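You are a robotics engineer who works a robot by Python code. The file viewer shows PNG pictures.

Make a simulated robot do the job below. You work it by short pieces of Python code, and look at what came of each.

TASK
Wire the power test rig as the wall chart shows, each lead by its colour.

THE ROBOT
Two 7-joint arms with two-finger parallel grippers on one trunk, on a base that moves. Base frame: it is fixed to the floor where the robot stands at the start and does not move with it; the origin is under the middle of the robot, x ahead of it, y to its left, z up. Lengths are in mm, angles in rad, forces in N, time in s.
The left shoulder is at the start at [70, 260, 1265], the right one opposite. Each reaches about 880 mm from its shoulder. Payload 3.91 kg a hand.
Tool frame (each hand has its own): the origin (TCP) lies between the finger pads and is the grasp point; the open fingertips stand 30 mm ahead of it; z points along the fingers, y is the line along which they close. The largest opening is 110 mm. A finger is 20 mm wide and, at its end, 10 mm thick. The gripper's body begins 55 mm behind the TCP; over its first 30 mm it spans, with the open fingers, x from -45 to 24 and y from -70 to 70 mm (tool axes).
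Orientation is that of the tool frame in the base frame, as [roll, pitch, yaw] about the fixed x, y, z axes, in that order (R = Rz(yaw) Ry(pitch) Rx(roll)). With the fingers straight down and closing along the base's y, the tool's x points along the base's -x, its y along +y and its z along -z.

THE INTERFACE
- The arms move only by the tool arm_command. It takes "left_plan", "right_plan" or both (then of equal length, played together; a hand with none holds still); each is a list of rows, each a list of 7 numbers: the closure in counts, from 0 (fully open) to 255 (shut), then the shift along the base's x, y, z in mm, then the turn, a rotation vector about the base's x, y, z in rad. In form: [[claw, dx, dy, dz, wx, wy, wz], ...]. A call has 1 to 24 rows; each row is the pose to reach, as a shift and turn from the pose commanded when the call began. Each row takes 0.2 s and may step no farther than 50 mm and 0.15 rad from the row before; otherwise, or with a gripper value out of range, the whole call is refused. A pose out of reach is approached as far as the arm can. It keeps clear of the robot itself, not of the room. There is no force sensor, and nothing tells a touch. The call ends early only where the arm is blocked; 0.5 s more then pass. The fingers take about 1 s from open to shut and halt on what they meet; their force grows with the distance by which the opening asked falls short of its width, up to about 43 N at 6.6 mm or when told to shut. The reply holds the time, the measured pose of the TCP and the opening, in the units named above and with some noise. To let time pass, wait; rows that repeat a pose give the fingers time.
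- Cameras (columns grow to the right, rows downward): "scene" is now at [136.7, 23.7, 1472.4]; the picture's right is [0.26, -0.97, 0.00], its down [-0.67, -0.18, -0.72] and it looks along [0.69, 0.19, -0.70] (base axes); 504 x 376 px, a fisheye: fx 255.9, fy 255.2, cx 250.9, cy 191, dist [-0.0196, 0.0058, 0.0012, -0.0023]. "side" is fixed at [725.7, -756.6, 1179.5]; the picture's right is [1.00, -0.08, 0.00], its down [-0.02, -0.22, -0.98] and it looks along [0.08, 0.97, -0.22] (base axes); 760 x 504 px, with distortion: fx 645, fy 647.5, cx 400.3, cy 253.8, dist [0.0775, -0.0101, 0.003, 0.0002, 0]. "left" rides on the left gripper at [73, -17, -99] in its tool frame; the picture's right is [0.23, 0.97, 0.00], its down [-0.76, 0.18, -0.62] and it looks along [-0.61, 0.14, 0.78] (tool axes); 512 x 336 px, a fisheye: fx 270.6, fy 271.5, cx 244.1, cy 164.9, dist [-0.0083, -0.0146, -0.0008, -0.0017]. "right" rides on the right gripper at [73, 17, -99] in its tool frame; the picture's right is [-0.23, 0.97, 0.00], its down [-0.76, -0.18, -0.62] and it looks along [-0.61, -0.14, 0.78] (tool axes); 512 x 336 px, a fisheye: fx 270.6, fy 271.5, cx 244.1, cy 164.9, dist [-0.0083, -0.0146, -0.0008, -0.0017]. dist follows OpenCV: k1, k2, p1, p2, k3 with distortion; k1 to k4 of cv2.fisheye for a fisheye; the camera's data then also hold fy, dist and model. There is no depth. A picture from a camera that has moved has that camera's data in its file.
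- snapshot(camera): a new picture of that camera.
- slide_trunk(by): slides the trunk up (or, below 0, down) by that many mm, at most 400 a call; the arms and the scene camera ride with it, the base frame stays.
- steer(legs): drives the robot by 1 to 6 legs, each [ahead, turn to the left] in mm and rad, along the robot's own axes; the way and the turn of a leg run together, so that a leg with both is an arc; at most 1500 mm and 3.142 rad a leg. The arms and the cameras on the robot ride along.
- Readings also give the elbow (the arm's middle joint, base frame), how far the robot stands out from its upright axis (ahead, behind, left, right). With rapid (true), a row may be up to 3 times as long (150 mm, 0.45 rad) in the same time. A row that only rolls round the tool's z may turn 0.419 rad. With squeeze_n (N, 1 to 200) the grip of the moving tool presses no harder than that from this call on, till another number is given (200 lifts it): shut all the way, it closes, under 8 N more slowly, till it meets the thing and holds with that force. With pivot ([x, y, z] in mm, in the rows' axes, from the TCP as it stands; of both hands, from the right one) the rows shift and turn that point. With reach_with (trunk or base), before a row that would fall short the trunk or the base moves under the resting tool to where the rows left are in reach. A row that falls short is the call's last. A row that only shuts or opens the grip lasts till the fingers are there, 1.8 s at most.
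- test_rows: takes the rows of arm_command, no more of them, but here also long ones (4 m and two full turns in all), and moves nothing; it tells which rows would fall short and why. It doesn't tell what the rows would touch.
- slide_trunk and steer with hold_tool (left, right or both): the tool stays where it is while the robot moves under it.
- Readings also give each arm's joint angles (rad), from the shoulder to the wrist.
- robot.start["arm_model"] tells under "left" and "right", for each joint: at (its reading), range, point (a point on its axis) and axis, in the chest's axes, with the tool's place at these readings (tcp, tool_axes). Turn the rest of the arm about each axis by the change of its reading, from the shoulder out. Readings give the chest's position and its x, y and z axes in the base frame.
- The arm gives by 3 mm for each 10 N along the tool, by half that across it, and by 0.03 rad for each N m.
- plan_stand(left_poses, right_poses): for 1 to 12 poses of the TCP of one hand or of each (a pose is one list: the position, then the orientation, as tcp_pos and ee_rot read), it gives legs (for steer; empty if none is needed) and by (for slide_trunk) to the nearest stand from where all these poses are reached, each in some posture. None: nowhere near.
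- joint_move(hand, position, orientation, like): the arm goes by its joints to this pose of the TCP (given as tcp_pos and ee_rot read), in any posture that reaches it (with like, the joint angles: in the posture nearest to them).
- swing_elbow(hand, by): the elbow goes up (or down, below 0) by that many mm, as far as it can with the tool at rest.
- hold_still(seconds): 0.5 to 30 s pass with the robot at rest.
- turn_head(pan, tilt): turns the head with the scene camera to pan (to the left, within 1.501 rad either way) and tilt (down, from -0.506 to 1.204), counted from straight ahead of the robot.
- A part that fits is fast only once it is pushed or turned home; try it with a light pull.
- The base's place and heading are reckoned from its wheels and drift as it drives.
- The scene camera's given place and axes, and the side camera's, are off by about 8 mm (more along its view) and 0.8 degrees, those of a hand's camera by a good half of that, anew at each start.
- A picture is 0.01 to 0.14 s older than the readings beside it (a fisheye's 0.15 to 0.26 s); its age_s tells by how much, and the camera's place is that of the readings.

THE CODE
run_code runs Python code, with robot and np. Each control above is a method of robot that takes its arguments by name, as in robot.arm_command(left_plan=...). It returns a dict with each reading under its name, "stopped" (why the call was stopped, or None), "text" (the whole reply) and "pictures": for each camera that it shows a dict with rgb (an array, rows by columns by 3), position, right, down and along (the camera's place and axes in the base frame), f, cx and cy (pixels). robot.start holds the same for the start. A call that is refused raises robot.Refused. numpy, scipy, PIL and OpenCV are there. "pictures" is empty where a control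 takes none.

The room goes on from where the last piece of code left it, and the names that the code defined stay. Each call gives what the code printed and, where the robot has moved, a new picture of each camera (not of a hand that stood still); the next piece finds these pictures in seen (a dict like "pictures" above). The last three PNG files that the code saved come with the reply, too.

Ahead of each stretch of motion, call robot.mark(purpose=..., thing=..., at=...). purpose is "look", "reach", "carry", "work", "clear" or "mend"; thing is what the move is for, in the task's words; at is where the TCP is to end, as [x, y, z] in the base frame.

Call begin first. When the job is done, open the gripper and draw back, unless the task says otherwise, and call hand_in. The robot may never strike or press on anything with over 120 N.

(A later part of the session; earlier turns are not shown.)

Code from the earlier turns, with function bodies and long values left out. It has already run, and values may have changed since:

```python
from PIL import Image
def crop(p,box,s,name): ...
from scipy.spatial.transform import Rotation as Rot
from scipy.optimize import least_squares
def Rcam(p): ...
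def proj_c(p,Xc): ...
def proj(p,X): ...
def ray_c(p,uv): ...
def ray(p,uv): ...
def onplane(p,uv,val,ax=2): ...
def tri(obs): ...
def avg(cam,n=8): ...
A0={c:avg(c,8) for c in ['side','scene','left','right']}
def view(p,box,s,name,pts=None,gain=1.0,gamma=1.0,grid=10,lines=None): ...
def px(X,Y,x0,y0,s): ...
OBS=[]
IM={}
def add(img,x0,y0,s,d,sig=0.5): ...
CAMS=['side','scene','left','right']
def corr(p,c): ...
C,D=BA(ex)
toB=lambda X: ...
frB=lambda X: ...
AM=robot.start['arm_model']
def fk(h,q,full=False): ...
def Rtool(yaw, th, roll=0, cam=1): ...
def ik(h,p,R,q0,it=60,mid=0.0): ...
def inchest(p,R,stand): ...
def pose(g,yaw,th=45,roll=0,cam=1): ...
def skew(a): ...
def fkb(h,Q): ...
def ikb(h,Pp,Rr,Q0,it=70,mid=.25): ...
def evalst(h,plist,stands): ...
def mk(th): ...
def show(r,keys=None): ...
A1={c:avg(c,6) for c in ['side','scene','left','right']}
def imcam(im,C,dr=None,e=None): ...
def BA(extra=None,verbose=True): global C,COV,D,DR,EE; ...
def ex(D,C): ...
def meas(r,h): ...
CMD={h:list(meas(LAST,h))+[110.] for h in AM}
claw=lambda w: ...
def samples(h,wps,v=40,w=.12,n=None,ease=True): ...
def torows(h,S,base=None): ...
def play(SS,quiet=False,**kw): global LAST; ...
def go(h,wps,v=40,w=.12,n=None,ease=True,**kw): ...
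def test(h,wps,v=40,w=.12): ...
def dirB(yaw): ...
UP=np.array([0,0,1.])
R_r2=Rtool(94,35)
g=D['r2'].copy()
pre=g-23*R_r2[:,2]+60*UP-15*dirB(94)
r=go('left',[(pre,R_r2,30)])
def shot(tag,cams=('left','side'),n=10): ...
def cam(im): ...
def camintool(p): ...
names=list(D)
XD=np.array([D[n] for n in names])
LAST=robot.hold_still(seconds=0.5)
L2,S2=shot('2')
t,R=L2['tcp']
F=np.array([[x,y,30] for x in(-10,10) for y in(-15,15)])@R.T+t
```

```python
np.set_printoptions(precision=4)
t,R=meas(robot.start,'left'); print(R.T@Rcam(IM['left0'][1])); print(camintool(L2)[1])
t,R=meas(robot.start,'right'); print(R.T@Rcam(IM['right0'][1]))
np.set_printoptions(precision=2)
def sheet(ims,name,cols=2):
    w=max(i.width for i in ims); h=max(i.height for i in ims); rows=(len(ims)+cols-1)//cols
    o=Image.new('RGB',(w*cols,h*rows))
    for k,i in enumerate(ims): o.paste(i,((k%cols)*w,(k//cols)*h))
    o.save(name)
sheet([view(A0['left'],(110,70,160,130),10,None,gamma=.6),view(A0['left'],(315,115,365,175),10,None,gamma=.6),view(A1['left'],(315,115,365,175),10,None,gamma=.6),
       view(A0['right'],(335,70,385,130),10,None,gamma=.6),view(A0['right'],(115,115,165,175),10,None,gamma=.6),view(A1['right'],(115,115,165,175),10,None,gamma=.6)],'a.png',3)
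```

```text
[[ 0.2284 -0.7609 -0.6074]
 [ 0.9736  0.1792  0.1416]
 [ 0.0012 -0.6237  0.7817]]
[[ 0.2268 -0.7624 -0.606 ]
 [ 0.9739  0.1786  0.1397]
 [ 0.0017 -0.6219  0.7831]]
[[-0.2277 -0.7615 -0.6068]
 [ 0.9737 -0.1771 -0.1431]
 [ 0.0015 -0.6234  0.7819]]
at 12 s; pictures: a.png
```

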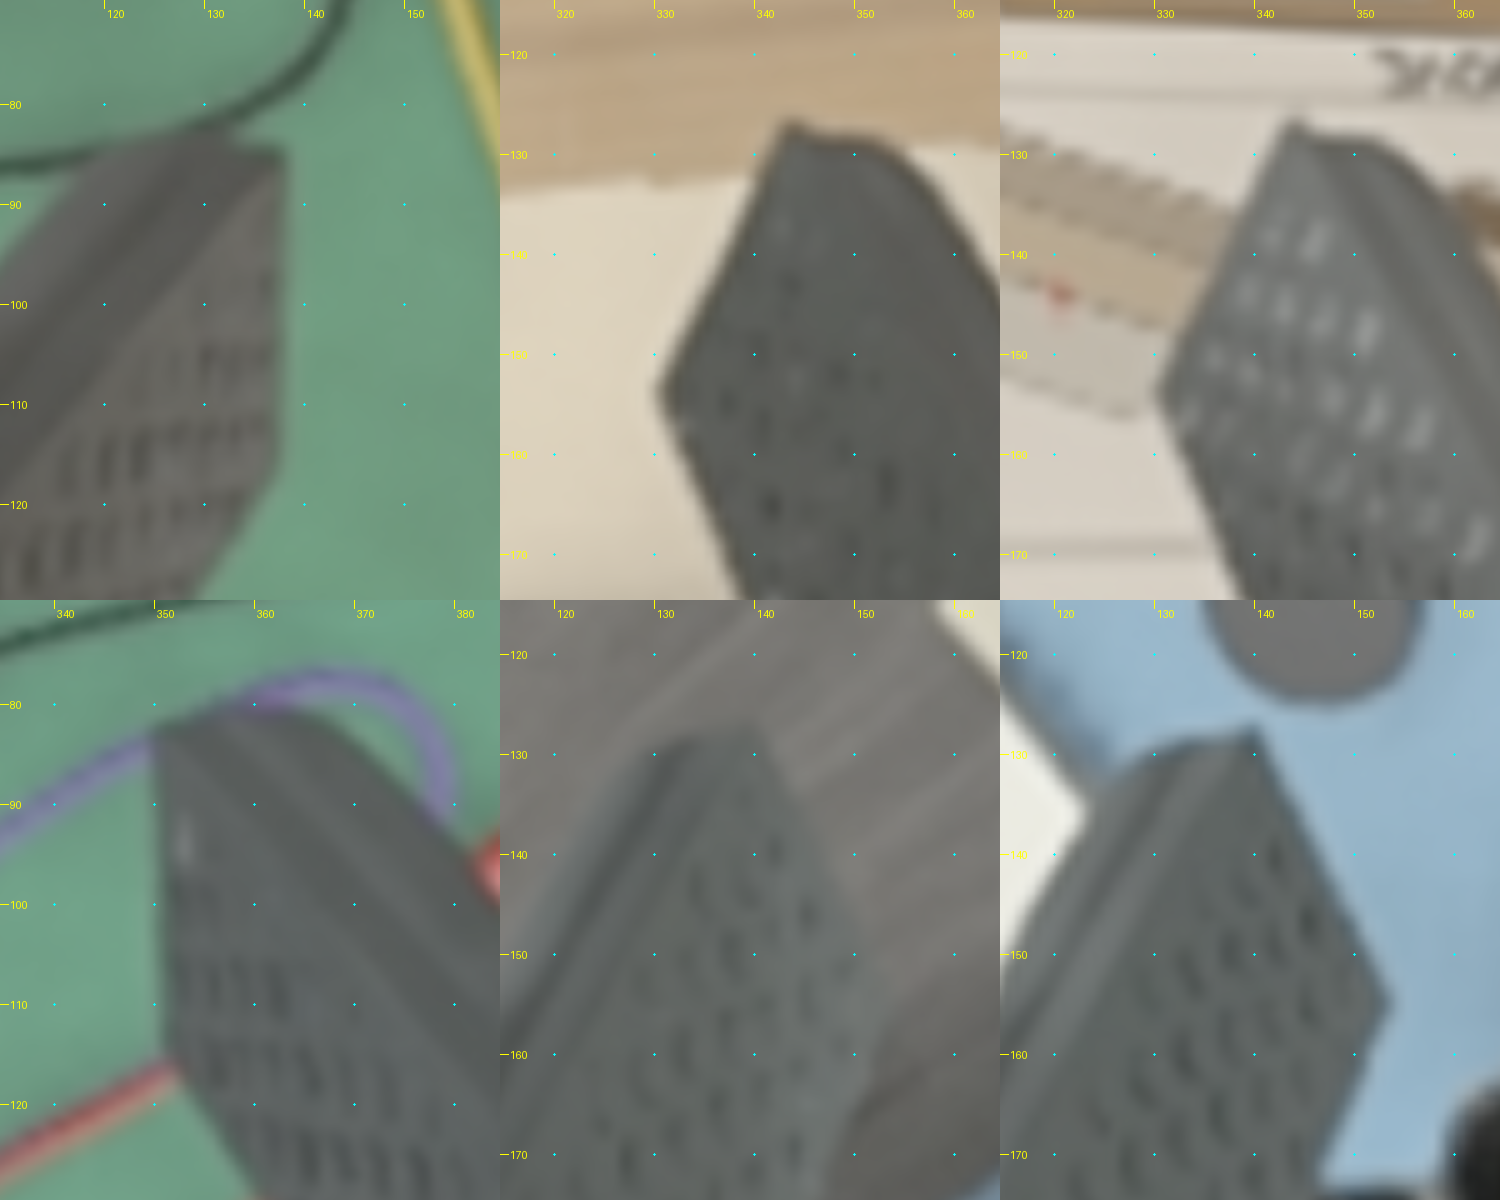

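```python
def orth(M): U,S,V=np.linalg.svd(np.array(M,float)); return U@V
NOM={'left':(np.array([73,-17,-99.]),orth([[.2277,-.7615,-.6068],[.9737,.178,.142],[0,-.6232,.782]])),
     'right':(np.array([73,17,-99.]),orth([[-.2277,-.7615,-.6068],[.9737,-.178,-.142],[0,-.6232,.782]]))}
def toolcam(h,Cc=None):
    p=dict(A0[h]); p['position']=NOM[h][0]; p['right'],p['down'],p['along']=NOM[h][1].T
    return corr(p,(Cc or C)[h])
def toolpose(im,Cc=None,E=None,dr=None):
    h=IM[im][0]; Cc=Cc or C; E=EE if E is None else E
    q=imcam(im,Cc,DR if dr is None else dr,E.get(im)); tc=toolcam(h,Cc)
    R=Rcam(q)@Rcam(tc).T; return q['position']-R@tc['position'],R
# finger corners: (hand, width, side sign, front(1)/back(-1), uv)
FOBS=[('left',110,-1,1,(138.3,84.3)),('left',110,-1,-1,(137.7,117)),('left',110,1,1,(343.2,126)),('left',110,1,-1,(330,154)),
      ('right',110,1,1,(349.5,82.7)),('right',110,1,-1,(350.9,115.5)),('right',110,-1,1,(140.2,126.7)),('right',110,-1,-1,(153.8,155)),
      ('left',30.1,-1,1,px(360,302,170,60,8)),('left',30.1,1,1,px(851,402,170,60,8)),('left',30.1,1,-1,px(764,653,170,60,8))]
def fcorner(G,w,s,fb): return np.array([fb*G[0],s*(w/2+G[1]),G[2]])
def ff(x):
    Cc={'left':x[:6],'right':x[6:12]}; G=x[12:15]; r=[]
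    for h,w,s,fb,uv in FOBS: r+=list((proj(toolcam(h,Cc),fcorner(G,w,s,fb))[0]-uv)/.4)
    for h in Cc: r+=list(Cc[h]/np.array([3,3,4,.005,.005,.005]))
    r+=list((G-[10,0,30])/[1,2,1]); return np.array(r)
s=least_squares(ff,np.r_[np.zeros(12),10,0,30],x_scale='jac'); print(s.x[:3],np.degrees(s.x[3:6]),s.x[6:9],np.degrees(s.x[9:12]),s.x[12:]); print(s.fun[:22]*.4)
```

```text
[1.21 2.09 6.79] [-0.05  0.08  0.15] [-0.22  1.78 10.5 ] [-0.05  0.05  0.14] [ 9.78  0.94 29.42]
[ 0.29  0.16 -0.19  0.18  0.07  0.53 -0.09  0.09  0.02 -0.36 -0.14  0.49 -0.12  0.05  0.26 -0.16 -0.2  -0.27 -0.28 -0.02  0.44 -0.61]
at 12 s; pictures: none, as the robot has not moved
```

```python
add('left2',170,60,8,dict(r2t=(625,124),r1t=(1026,202),r2=(593,422)),.7)
add('left2',300,0,5,dict(Sp=(621,38),Tp=(618,499),Tm=(580,758),tbFL=(512,405),tFL=(853,306),yC=(212,63)))
TOBS=[] # tool points seen by another camera: (viewer image, hand image, width, side, front/back, uv, sigma)
TOBS+=[('side2','left2',30.1,-1,-1,px(358,638,295,270,12),.5),('side2','left2',30.1,1,-1,px(585,594,295,270,12),.7)]
FG=np.array([10,0,30.])
def BA(extra=None,verbose=True,nfev=15):
    global C,D,DR,EE,COV,FG
    from collections import Counter
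    cnt=Counter(o[1] for o in OBS); names=sorted(n for n in cnt if cnt[n]>=2)
    X0=np.array([D[n] if n in D else tri([(cam(o[0]),o[2]) for o in OBS if o[1]==n])[0] for n in names])
    idx={n:i for i,n in enumerate(names)}
    ims=sorted({o[0] for o in OBS}|{o[1] for o in TOBS}); mv=[im for im in ims if IM[im][0]!='side']; n0=30+6*len(mv)
    G={im:[o for o in OBS if o[0]==im and o[1] in idx] for im in ims}
    GI={im:(np.array([idx[o[1]] for o in g]),np.array([o[2] for o in g]),np.array([o[3] for o in g])[:,None]) for im,g in G.items() if g}
    def f(x,full=False):
        Cc={c:x[6*i:6*i+6] for i,c in enumerate(CAMS)}; dr=x[24:27]; fg=x[27:30]; E={im:x[30+6*i:36+6*i] for i,im in enumerate(mv)}; X=x[n0:].reshape(-1,3); res=[]; info=[]
        sdc=imcam('side1',Cc)
        for im,(ii,uv,sg) in GI.items():
            q=imcam(im,Cc,dr,E.get(im)) if IM[im][0]!='side' else sdc
            e=proj(q,X[ii])-uv; res.append((e/sg).ravel())
            if full: info+=[(im,o[1],ee) for o,ee in zip(G[im],e)]
        for h in AM:
            fo=[o for o in FOBS if o[0]==h]; e=proj(toolcam(h,Cc),[fcorner(fg,*o[1:4]) for o in fo])-np.array([o[4] for o in fo]); res.append(e.ravel()/.4)
            if full: info+=[(h,o[1:4],ee) for o,ee in zip(fo,e)]
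        for vi,hi,w,s_,fb,uv,sg in TOBS:
            t,R=toolpose(hi,Cc,E,dr); e=proj(sdc if IM[vi][0]=='side' else imcam(vi,Cc,dr,E.get(vi)),t+R@fcorner(fg,w,s_,fb))[0]-uv; res.append(e/sg)
            if full: info.append((vi,hi,e))
        for c in CAMS:
            k=1 if c in('side','scene') else .6
            res.append(Cc[c]/np.array([5*k,5*k,9*k,.009*k,.009*k,.009*k]))
        res.append(dr/[3,3,.005]); res.append((fg-[10,0,30])/[1,2,2])
        for im in mv: res.append(E[im]/np.array([1,1,1,.002,.002,.002]))
        Dd={n:X[i] for n,i in idx.items()}
        if extra: res.append(np.array(extra(Dd,Cc)))
        if full: return Cc,Dd,dr,E,fg,info
        return np.concatenate(res)
    x0=np.r_[np.concatenate([C[c] for c in CAMS]),DR,FG,np.concatenate([EE.get(im,np.zeros(6)) for im in mv]),X0.ravel()]
    s=least_squares(f,x0,x_scale='jac',loss='soft_l1',f_scale=2,max_nfev=nfev,ftol=1e-5)
    C,Dn,DR,EE,FG,info=f(s.x,True); D.update(Dn); COV=np.linalg.inv(s.jac.T@s.jac)
    if verbose:
        sg=np.sqrt(np.diag(COV))
        for i,c in enumerate(CAMS): print(c,C[c][:3],np.degrees(C[c][3:]),'+-',sg[6*i:6*i+3],np.degrees(sg[6*i+3:6*i+6]))
        print('drift',DR[:2],np.degrees(DR[2]),'finger',FG,sg[27:30],'rms',np.sqrt(np.mean([e@e for _,_,e in info])),[(a,b,e.round(1)) for a,b,e in info if np.linalg.norm(e)>1.2])
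BA(ex)
for im in EE: print(im,EE[im][:3],np.degrees(EE[im][3:]))
for n in D: print(n,toB(D[n]),end='; ')
t,R=toolpose('left2'); print('\ntool',toB(t),toB(L2['tcp'][0]),toB(CMD['left'][0]))
```

```text
side [ 6.96 -0.56  0.98] [ 0.25 -0.09 -0.19] +- [2.23 2.16 2.78] [0.1  0.12 0.13]
scene [ 2.07 -2.5   1.54] [ 0.16  0.67 -0.34] +- [3.05 3.09 2.06] [0.21 0.21 0.13]
left [1.22 2.43 7.5 ] [0.1  0.06 0.19] +- [0.36 0.94 1.18] [0.16 0.13 0.09]
right [-0.21  1.53 10.87] [-0.17  0.03  0.28] +- [0.39 0.91 1.17] [0.15 0.13 0.09]
drift [ 1.16 -0.56] 0.13297851506951708 finger [ 9.72  0.72 29.26] [0.09 0.17 1.38] rms 0.4403079821725471 [('right0', 'sBR', array([-2.1,  1.3]))]
left0 [ 0.11 -0.37 -0.06] [ 0.04  0.02 -0.02]
left1 [ 0.16 -0.77 -0.55] [0.07 0.   0.05]
left2 [0.14 0.   0.77] [-0.06 -0.03  0.  ]
right0 [ 0.08  0.71 -0.24] [-0.04  0.03  0.06]
right1 [ 0.12  0.34 -0.04] [-0.   -0.05  0.08]
scene0 [0.1  0.12 0.21] [-0.03  0.03 -0.01]
scene1 [-0.02 -0.22 -0.19] [ 0.04 -0.01 -0.  ]
OUT [ 856.99 -158.66  857.74]; Sm [853.99  87.21 857.71]; Sp [854.    43.32 857.74]; TIN [ 856.86 -206.95  857.69]; Tm [857.12 -97.98 857.7 ]; Tp [856.97 -53.61 857.7 ]; V5 [ 867.95 -294.94  857.65]; V9 [ 868.34 -342.66  857.68]; cBL [1037.26 -269.7   899.96]; cBR [1038.14 -367.68  900.1 ]; cFL [ 869.34 -268.12  899.83]; cFR [ 870.47 -367.71  899.32]; k1 [ 564.19 -269.76  825.03]; k1t [ 559.17 -299.04  827.11]; k2 [ 603.88 -276.66  825.49]; k2t [ 598.89 -305.5   827.14]; mFL [815.96  94.72 818.26]; mFR [ 817.26 -495.26  818.28]; pA [ 722.44 -432.46  828.69]; pC [ 683.11 -437.77  826.82]; r1 [ 758.02 -102.54  826.89]; r1t [755.72 -72.92 825.5 ]; r2 [ 719.65 -106.45  827.16]; r2t [715.84 -77.54 826.26]; sBL [1023.65  115.75  970.23]; sBR [1023.3    17.55  970.09]; sFL [854.54 113.73 970.1 ]; sFR [854.39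  15.8  969.54]; tBL [1025.33  -27.32  909.92]; tBR [1026.47 -236.08  909.99]; tFL [858.18 -27.87 909.93]; tFR [ 859.41 -235.53  909.84]; tbFL [858.33 -28.42 822.62]; tbFR [ 860.04 -235.82  821.52]; yA [777.82  48.56 829.58]; yC [780.41   8.52 827.52]; 
tool [ 715.37 -135.94  908.62] [ 714.73 -135.39  908.2 ] [ 714.52 -134.72  909.07]
at 12 s; pictures: none, as the robot has not moved
```

```python
c2=cam('left2')
def bp(c,pts,x0,y0,s,z): return toB(onplane(c,[px(X,Y,x0,y0,s) for X,Y in pts],z))
print('r2 tip,front l/r,rear l/r,relief end\n',bp(c2,[(625,120),(546,284),(670,291),(516,555),(642,566),(566,680)],170,60,8,826.5))
print('r1\n',bp(c2,[(1026,198),(948,356),(1070,363)],170,60,8,826.5))
print('purple\n',bp(c2,[(130,428),(340,482),(420,570),(460,700),(470,820)],170,60,8,822))
print('yC\n',bp(c2,[(160,12),(283,62),(275,85),(150,40),(135,60),(250,113),(303,97)],300,0,5,833))
```

```text
r2 tip,front l/r,rear l/r,relief end
 [[ 715.36  -77.3   826.5 ]
 [ 712.26  -94.78  826.5 ]
 [ 723.61  -92.2   826.5 ]
 [ 716.01 -119.96  826.5 ]
 [ 727.56 -117.91  826.5 ]
 [ 723.38 -129.89  826.5 ]]
r1
 [[754.93 -72.77 826.5 ]
 [751.   -90.47 826.5 ]
 [763.07 -87.4  826.5 ]]
purple
 [[ 678.17 -117.11  822.  ]
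 [ 698.62 -117.16  822.  ]
 [ 707.98 -123.25  822.  ]
 [ 714.68 -134.06  822.  ]
 [ 718.4  -144.7   822.  ]]
yC
 [[767.19  10.57 833.  ]
 [791.86  11.9  833.  ]
 [790.83   5.99 833.  ]
 [766.24   3.59 833.  ]
 [764.21  -1.91 833.  ]
 [786.71  -2.44 833.  ]
 [796.68   6.32 833.  ]]
at 12 s; pictures: none, as the robot has not moved
```

```python
def grip_pose(front,yaw,th,back,zlow):
    R=Rtool(yaw,th); K=np.array(front,float)-back*dirB(yaw); K[2]=zlow
    return K-R@np.array([-FG[0],0,FG[2]]),R
def settle(s=0.5):
    global LAST
    LAST=robot.hold_still(seconds=s); return LAST
pg,Rg=grip_pose(frB([717.9,-93.5,826.5]),98,35,18.3,821.8)
print(toB(pg))
robot.mark(purpose='reach',thing='red lead, first plug',at=pg.tolist())
go('left',[(pg+22*UP,Rg,22),(pg,Rg,22)],v=16)
settle(); L3,S3=shot('3')
t,R=toolpose('left3'); F=np.array([fcorner(FG,L3['w'],s,fb) for s in(-1,1) for fb in (-1,1)])@R.T+t
print(toB(t),toB(F),L3['w'])
names=list(D); XD=np.array([D[n] for n in names])
view(L3,(170,50,340,200),7,'a.png',pts=proj(cam('left3'),np.r_[XD,F]),grid=0,gamma=.8)
view(S3,(295,305,385,380),12,'c.png',pts=proj(cam('side3'),np.r_[XD,F]),grid=0,gamma=.7)
view(L3,(312,0,512,240),5,'b.png',pts=proj(cam('left3'),XD),grid=0,gamma=.7)
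```

```text
[ 721.67 -120.36  851.34]
left t 13.8 tcpB [ 721.09 -120.6   854.2 ] err [-0.59 -0.24  2.86] deg [ 0.08 -0.11  0.04] w 22.9 q [1.201, -0.279, -2.581, 0.677, -1.328, 0.37, 1.459] chest z 1378.9
[ 721.69 -120.64  853.33] [[ 708.4  -113.52  823.8 ]
 [ 706.2   -97.78  834.99]
 [ 732.51 -110.14  823.8 ]
 [ 730.31  -94.4   834.99]] 22.9
at 14 s; pictures: scene, left, side, a.png, c.png, b.png
```

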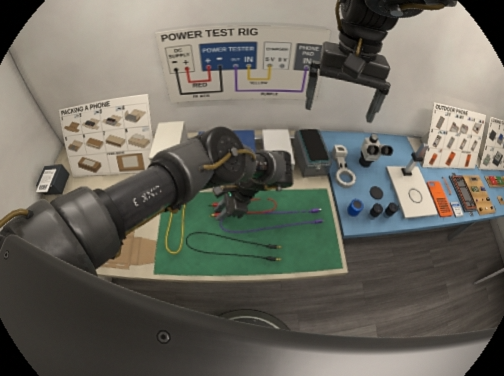

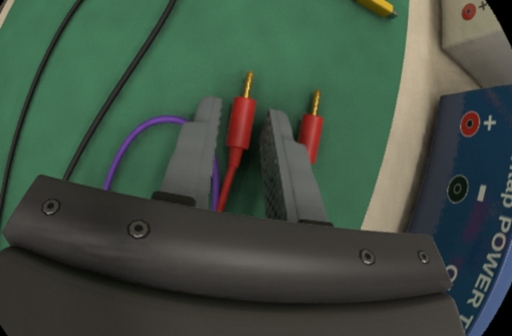

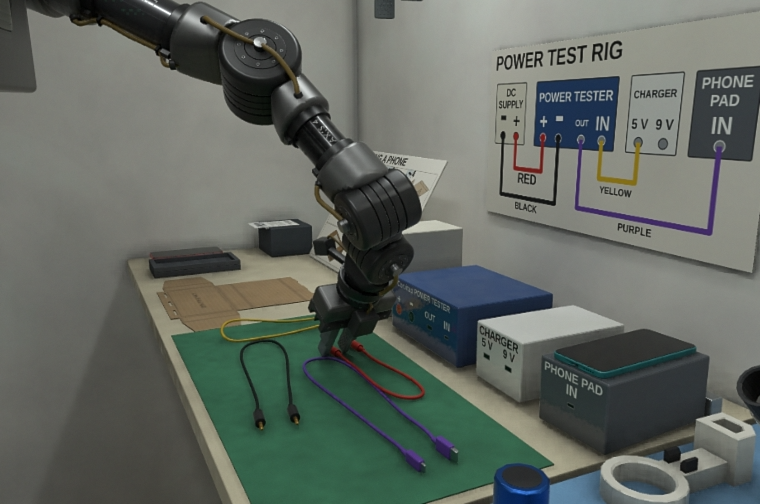

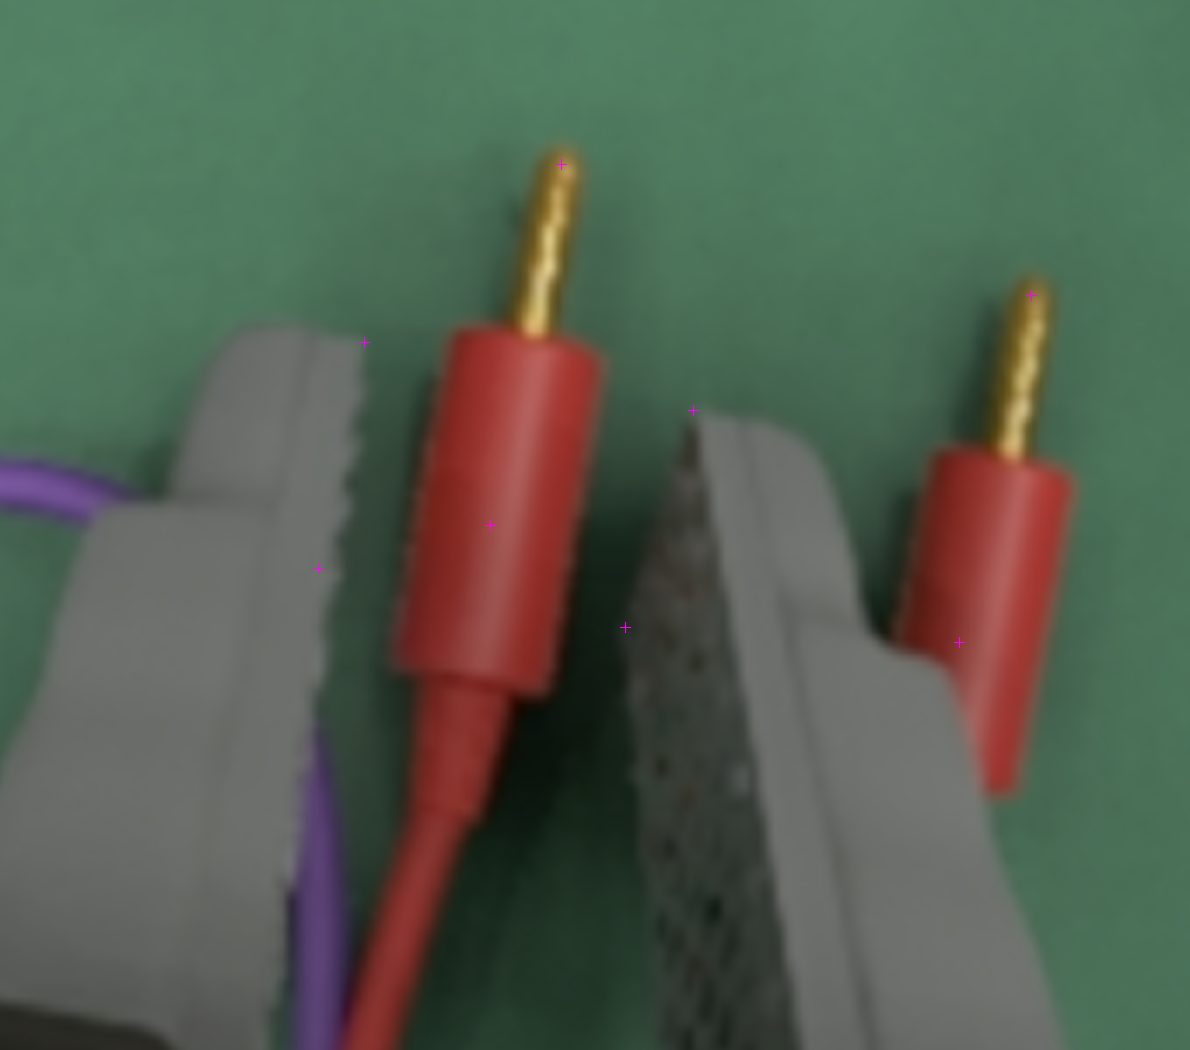

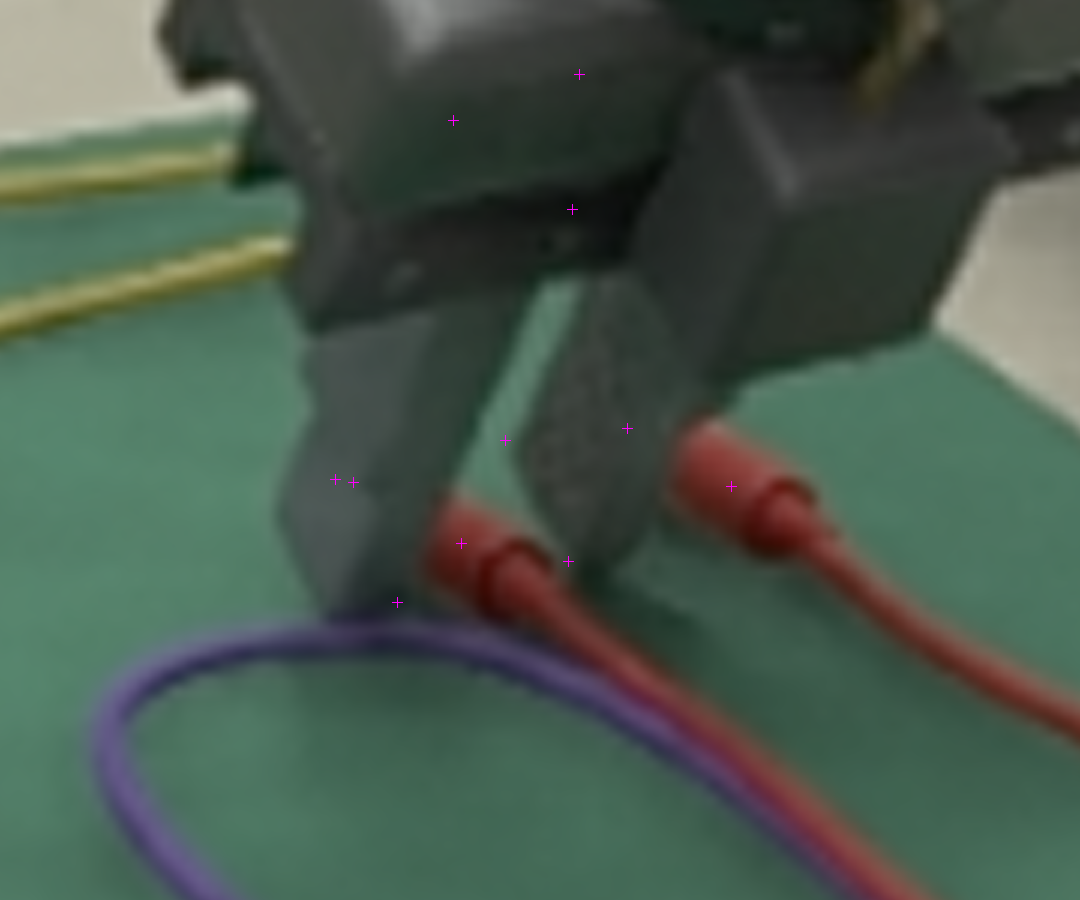

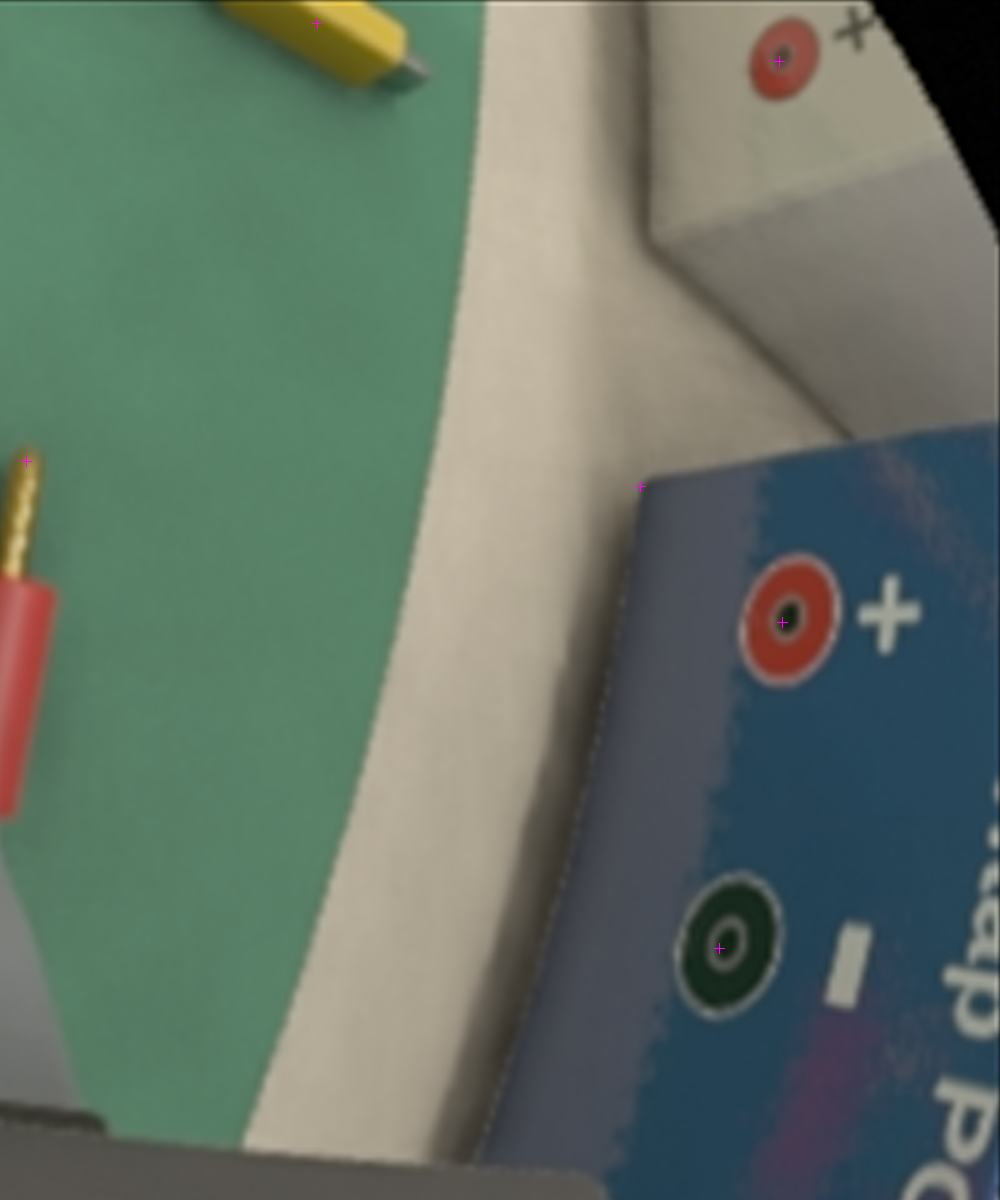

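```python
def st(h='left'):
    p,R=meas(LAST,h); print(h,'tcpB',toB(p),'err',toB(p-CMD[h][0]),'deg',np.degrees(toB(Rot.from_matrix(R@CMD[h][1].T).as_rotvec())),'w',LAST[h+'_gripper_width'],'q',LAST[h+'_joint angles'])
st()
for k in ('r2t','r1t','r2'): OBS[:]=[o for o in OBS if not(o[1]==k and o[0]=='left2')]
add('left2',170,60,8,dict(r2T=(625,120),r1T=(1026,198),r2f=(608,287),r2b=(579,560),r1f=(1009,359)),.4)
add('left3',170,50,7,dict(r2T=(565,145),r1T=(1038,274),r2f=(529,345),r2b=(472,682),r1f=(1003,467)),.4)
add('left3',312,0,5,dict(Sp=(783,58),Tp=(789,619),Tm=(728,945),tbFL=(643,482)),.3)
add('side2',295,270,12,dict(r2T=(356,903),r1T=(627,846),r2b=(515,1003),r1b=(781,940)),.4)
TOBS+=[('side3','left3',22.9,1,-1,px(585,575,295,305,12),.7),('side3','left3',22.9,1,1,px(513,452,295,305,12),.5)]
FOBS+=[('left',22.9,-1,1,px(364,342,170,50,7)),('left',22.9,1,1,px(695,410,170,50,7)),('left',22.9,1,-1,px(626,622,170,50,7))]
BA(ex)
for im in ('left2','left3'):
    t,R=toolpose(im); print(im,EE[im][:3],np.degrees(EE[im][3:]),'tool',toB(t),'read',toB(IM[im][1]['tcp'][0]),'cmd',toB(IM[im][1]['cmd'][0]),'low',toB(t+R@fcorner(FG,0,0,-1)))
for n in ['r2T','r2f','r2b','r1T','r1f','mFL','Sp','Tp','Tm','tbFL']: print(n,toB(D[n]))
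```

```text
left tcpB [ 721.09 -120.6   854.1 ] err [-0.59 -0.24  2.76] deg [ 0.08 -0.11 -0.08] w 22.9 q [1.201, -0.279, -2.581, 0.677, -1.328, 0.37, 1.457]
side [ 6.67 -1.34  1.53] [ 0.25 -0.09 -0.18] +- [2.17 2.11 2.54] [0.1  0.12 0.13]
scene [ 2.28 -2.59  1.63] [ 0.17  0.65 -0.34] +- [3.08 3.08 2.  ] [0.21 0.21 0.13]
left [1.22 2.59 7.36] [0.11 0.06 0.19] +- [0.32 0.89 1.12] [0.14 0.12 0.08]
right [-0.25  1.62 10.71] [-0.16  0.04  0.28] +- [0.38 0.88 1.12] [0.15 0.13 0.09]
drift [ 1.29 -0.37] 0.11798244357462584 finger [ 9.68  0.76 29.16] [0.08 0.12 1.33] rms 0.43063901208357297 [('right0', 'sBR', array([-2.1,  1.3]))]
left2 [ 0.42 -0.37  0.4 ] [-0.05 -0.05  0.02] tool [ 715.46 -135.48  908.99] read [ 714.73 -135.39  908.2 ] cmd [ 714.52 -134.72  909.07] low [ 714.72 -126.68  879.56]
left3 [-0.29  0.4   0.64] [ 0.01  0.03 -0.02] tool [ 721.68 -121.1   852.69] read [ 721.09 -120.6   854.1 ] cmd [ 721.67 -120.36  851.34] low [ 720.46 -112.32  823.27]
r2T [715.53 -76.89 826.84]
r2f [718.37 -91.91 821.74]
r2b [ 721.99 -118.61  826.6 ]
r1T [755.28 -72.05 826.37]
r1f [757.58 -88.09 825.07]
mFL [815.68  94.55 819.1 ]
Sp [853.69  43.12 858.55]
Tp [856.72 -53.66 858.57]
Tm [857.01 -97.8  858.6 ]
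tbFL [857.94 -28.37 823.24]
at 14 s; pictures: none, as the robot has not moved
```

```python
p=CMD['left'][0]-1.0*UP
play({'left':[(p,Rg,22),(p,Rg,0)]}); 
settle(); st()
L4,S4=shot('4')
t,R=toolpose('left4'); print(toB(t))
view(L4,(170,50,340,200),7,'a.png',pts=proj(cam('left4'),XD),grid=0,gamma=.8)
view(S4,(295,305,385,380),12,'c.png',grid=0,gamma=.7)
```

```text
left t 15.1 tcpB [ 719.82 -121.59  852.6 ] err [-1.86 -1.23  2.26] deg [ 0.33  0.17 -0.02] w 10.5 q [1.183, -0.29, -2.581, 0.632, -1.347, 0.375, 1.429] chest z 1378.8
left tcpB [ 719.86 -121.5   852.6 ] err [-1.82 -1.14  2.26] deg [ 0.34  0.08 -0.09] w 10.5 q [1.183, -0.29, -2.581, 0.632, -1.346, 0.374, 1.429]
[ 720.74 -121.99  852.1 ]
at 16 s; pictures: scene, left, side, a.png, c.png
```

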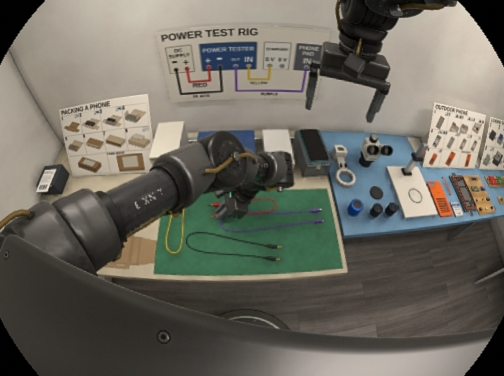

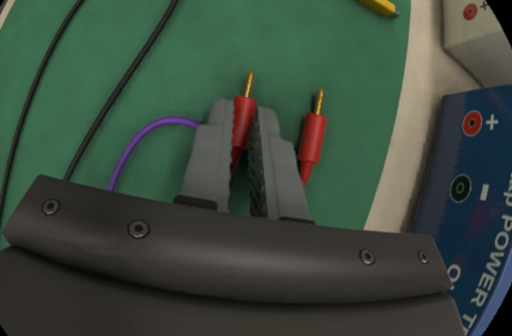

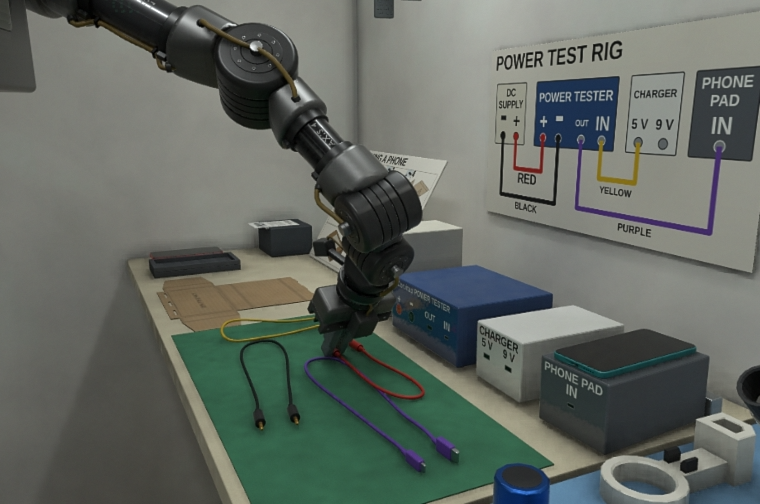

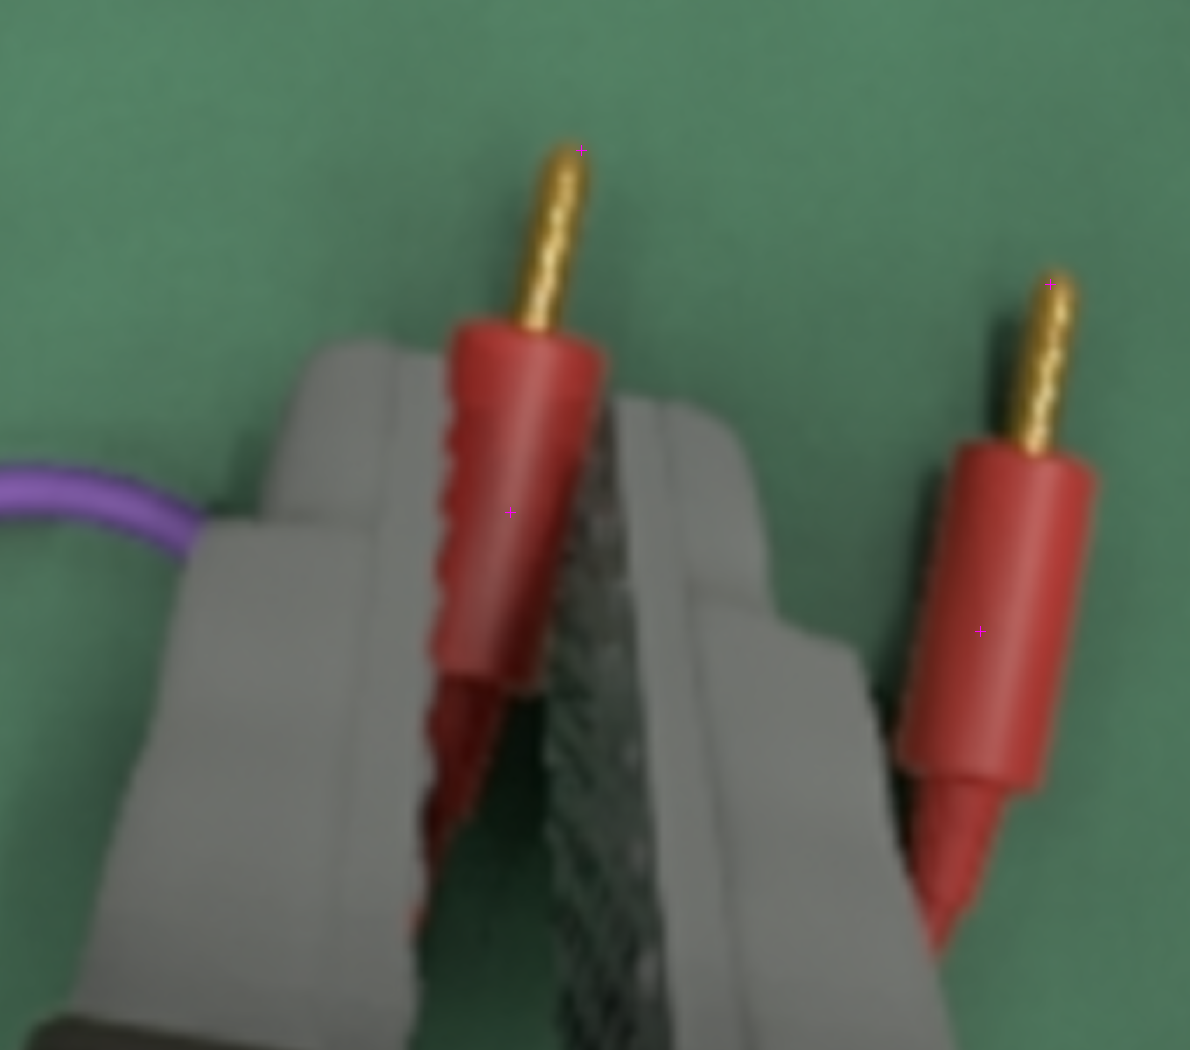

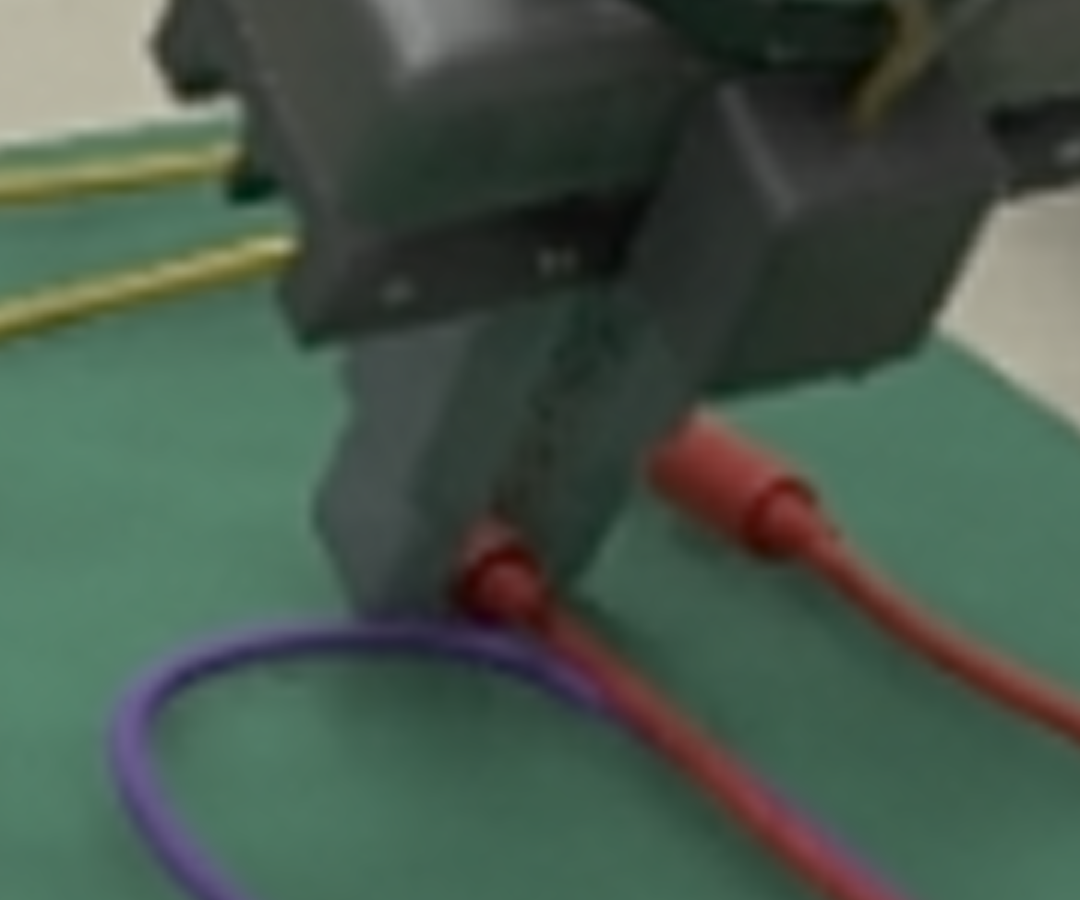

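```python
t,R=toolpose('left4')
tip=onplane(cam('left4'),px(571,141,170,50,7),826.7)[0]
TIP={'left':R.T@(tip-t)}; print(TIP)
def tippose(h,tipB,yaw,th=35,roll=0):
    R=Rtool(yaw,th,roll); return frB(tipB)-R@TIP[h],R
sp=toB(D['Sp'])
w1=(CMD['left'][0]+35*UP,Rg,0)
w2=(*tippose('left',[770,5,880],48),0); w3=(*tippose('left',sp+[-38,0,4],3),0); w4=(*tippose('left',sp+[-16,0,0],0),0)
test('left',[w1,w2,w3,w4])
robot.mark(purpose='carry',thing='red lead, first plug, to DC supply +',at=tippose('left',sp+[16,0,0],0)[0].tolist())
go('left',[w1,w2,w3,w4],v=25,w=.12)
settle(); st()
L5,S5=shot('5')
names=['Sp','Sm','Tp','Tm','sFR','tFL','tbFL']; XD=np.array([D[n] for n in names])
t,R=toolpose('left5'); T=t+R@TIP['left']; print(toB(T))
view(L5,(170,0,340,150),7,'a.png',pts=proj(cam('left5'),np.r_[XD,[T]]),grid=0,gamma=.8)
view(S5,(315,255,405,330),12,'c.png',pts=proj(cam('side5'),np.r_[XD,[T]]),grid=0,gamma=.7)
```

```text
{'left': array([22.06,  0.42, 46.9 ])}
17 every row is in reach
Traceback (most recent call last):
  File "code24", line 12, in <module>
    go('left',[w1,w2,w3,w4],v=25,w=.12)
    ~~^^^^^^^^^^^^^^^^^^^^^^^^^^^^^^^^^
  File "code13", line 34, in go
    def go(h,wps,v=40,w=.12,n=None,ease=True,**kw): return play({h:samples(h,wps,v,w,n,ease)},**kw)
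                                                           ~~~~^^^^^^^^^^^^^^^^^^^^^^^^^^^^^^^^^^^^
  File "code13", line 27, in play
    r=robot.arm_command(**{h+'_plan':torows(h,S[i:i+24]) for h,S in SS.items()},**kw); LAST=r
Refused: row 7 steps farther than a row can; nothing moved
at 16 s; pictures: scene, side
```

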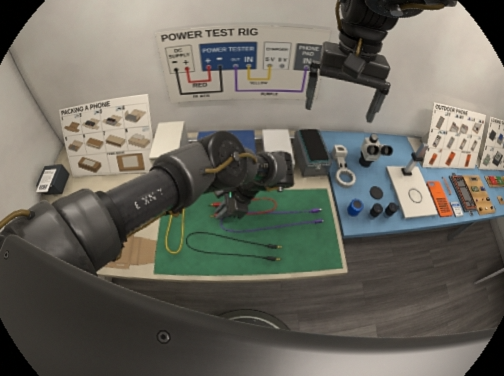

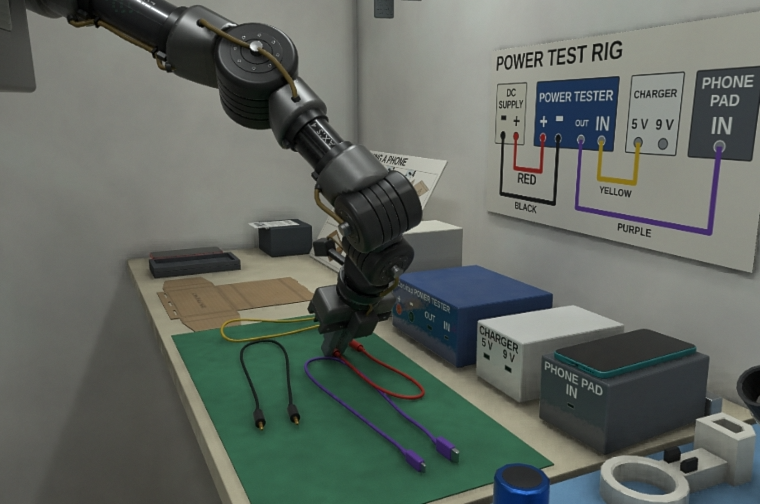

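```python
_samples=samples
def samples(h,wps,v=40,w=.12,n=None,ease=True):
    S=_samples(h,wps,v,w,n,ease)
    while True:
        Z=[CMD[h]]+S
        if all(np.linalg.norm(a[0]-b[0])<49 and Rot.from_matrix(a[1]@b[1].T).magnitude()<.147 for a,b in zip(Z,Z[1:])): return S
        S=_samples(h,wps,v,w,len(S)+1,ease)
go('left',[w1,w2,w3,w4],v=25,w=.12)
settle(); st()
L5,S5=shot('5')
names=['Sp','Sm','Tp','Tm','sFR','tFL','tbFL']; XD=np.array([D[n] for n in names])
t,R=toolpose('left5'); T=t+R@TIP['left']; print(toB(T))
view(L5,(170,0,340,150),7,'a.png',pts=proj(cam('left5'),np.r_[XD,[T]]),grid=0,gamma=.8)
view(S5,(315,255,405,330),12,'c.png',pts=proj(cam('side5'),np.r_[XD,[T]]),grid=0,gamma=.7)
```

```text
left t 19.8 tcpB [791.73  42.72 883.3 ] err [-0.98 -0.82 -1.02] deg [0.22 0.05 0.3 ] w 10.5 q [1.354, 0.7, -2.37, 1.749, -0.344, -0.864, -0.545] chest z 1381.6
left tcpB [791.58  42.89 883.3 ] err [-1.13 -0.65 -1.02] deg [0.22 0.05 0.35] w 10.5 q [1.356, 0.702, -2.372, 1.751, -0.342, -0.864, -0.543]
[837.03  43.5  856.94]
at 20 s; pictures: scene, left, side, a.png, c.png
```

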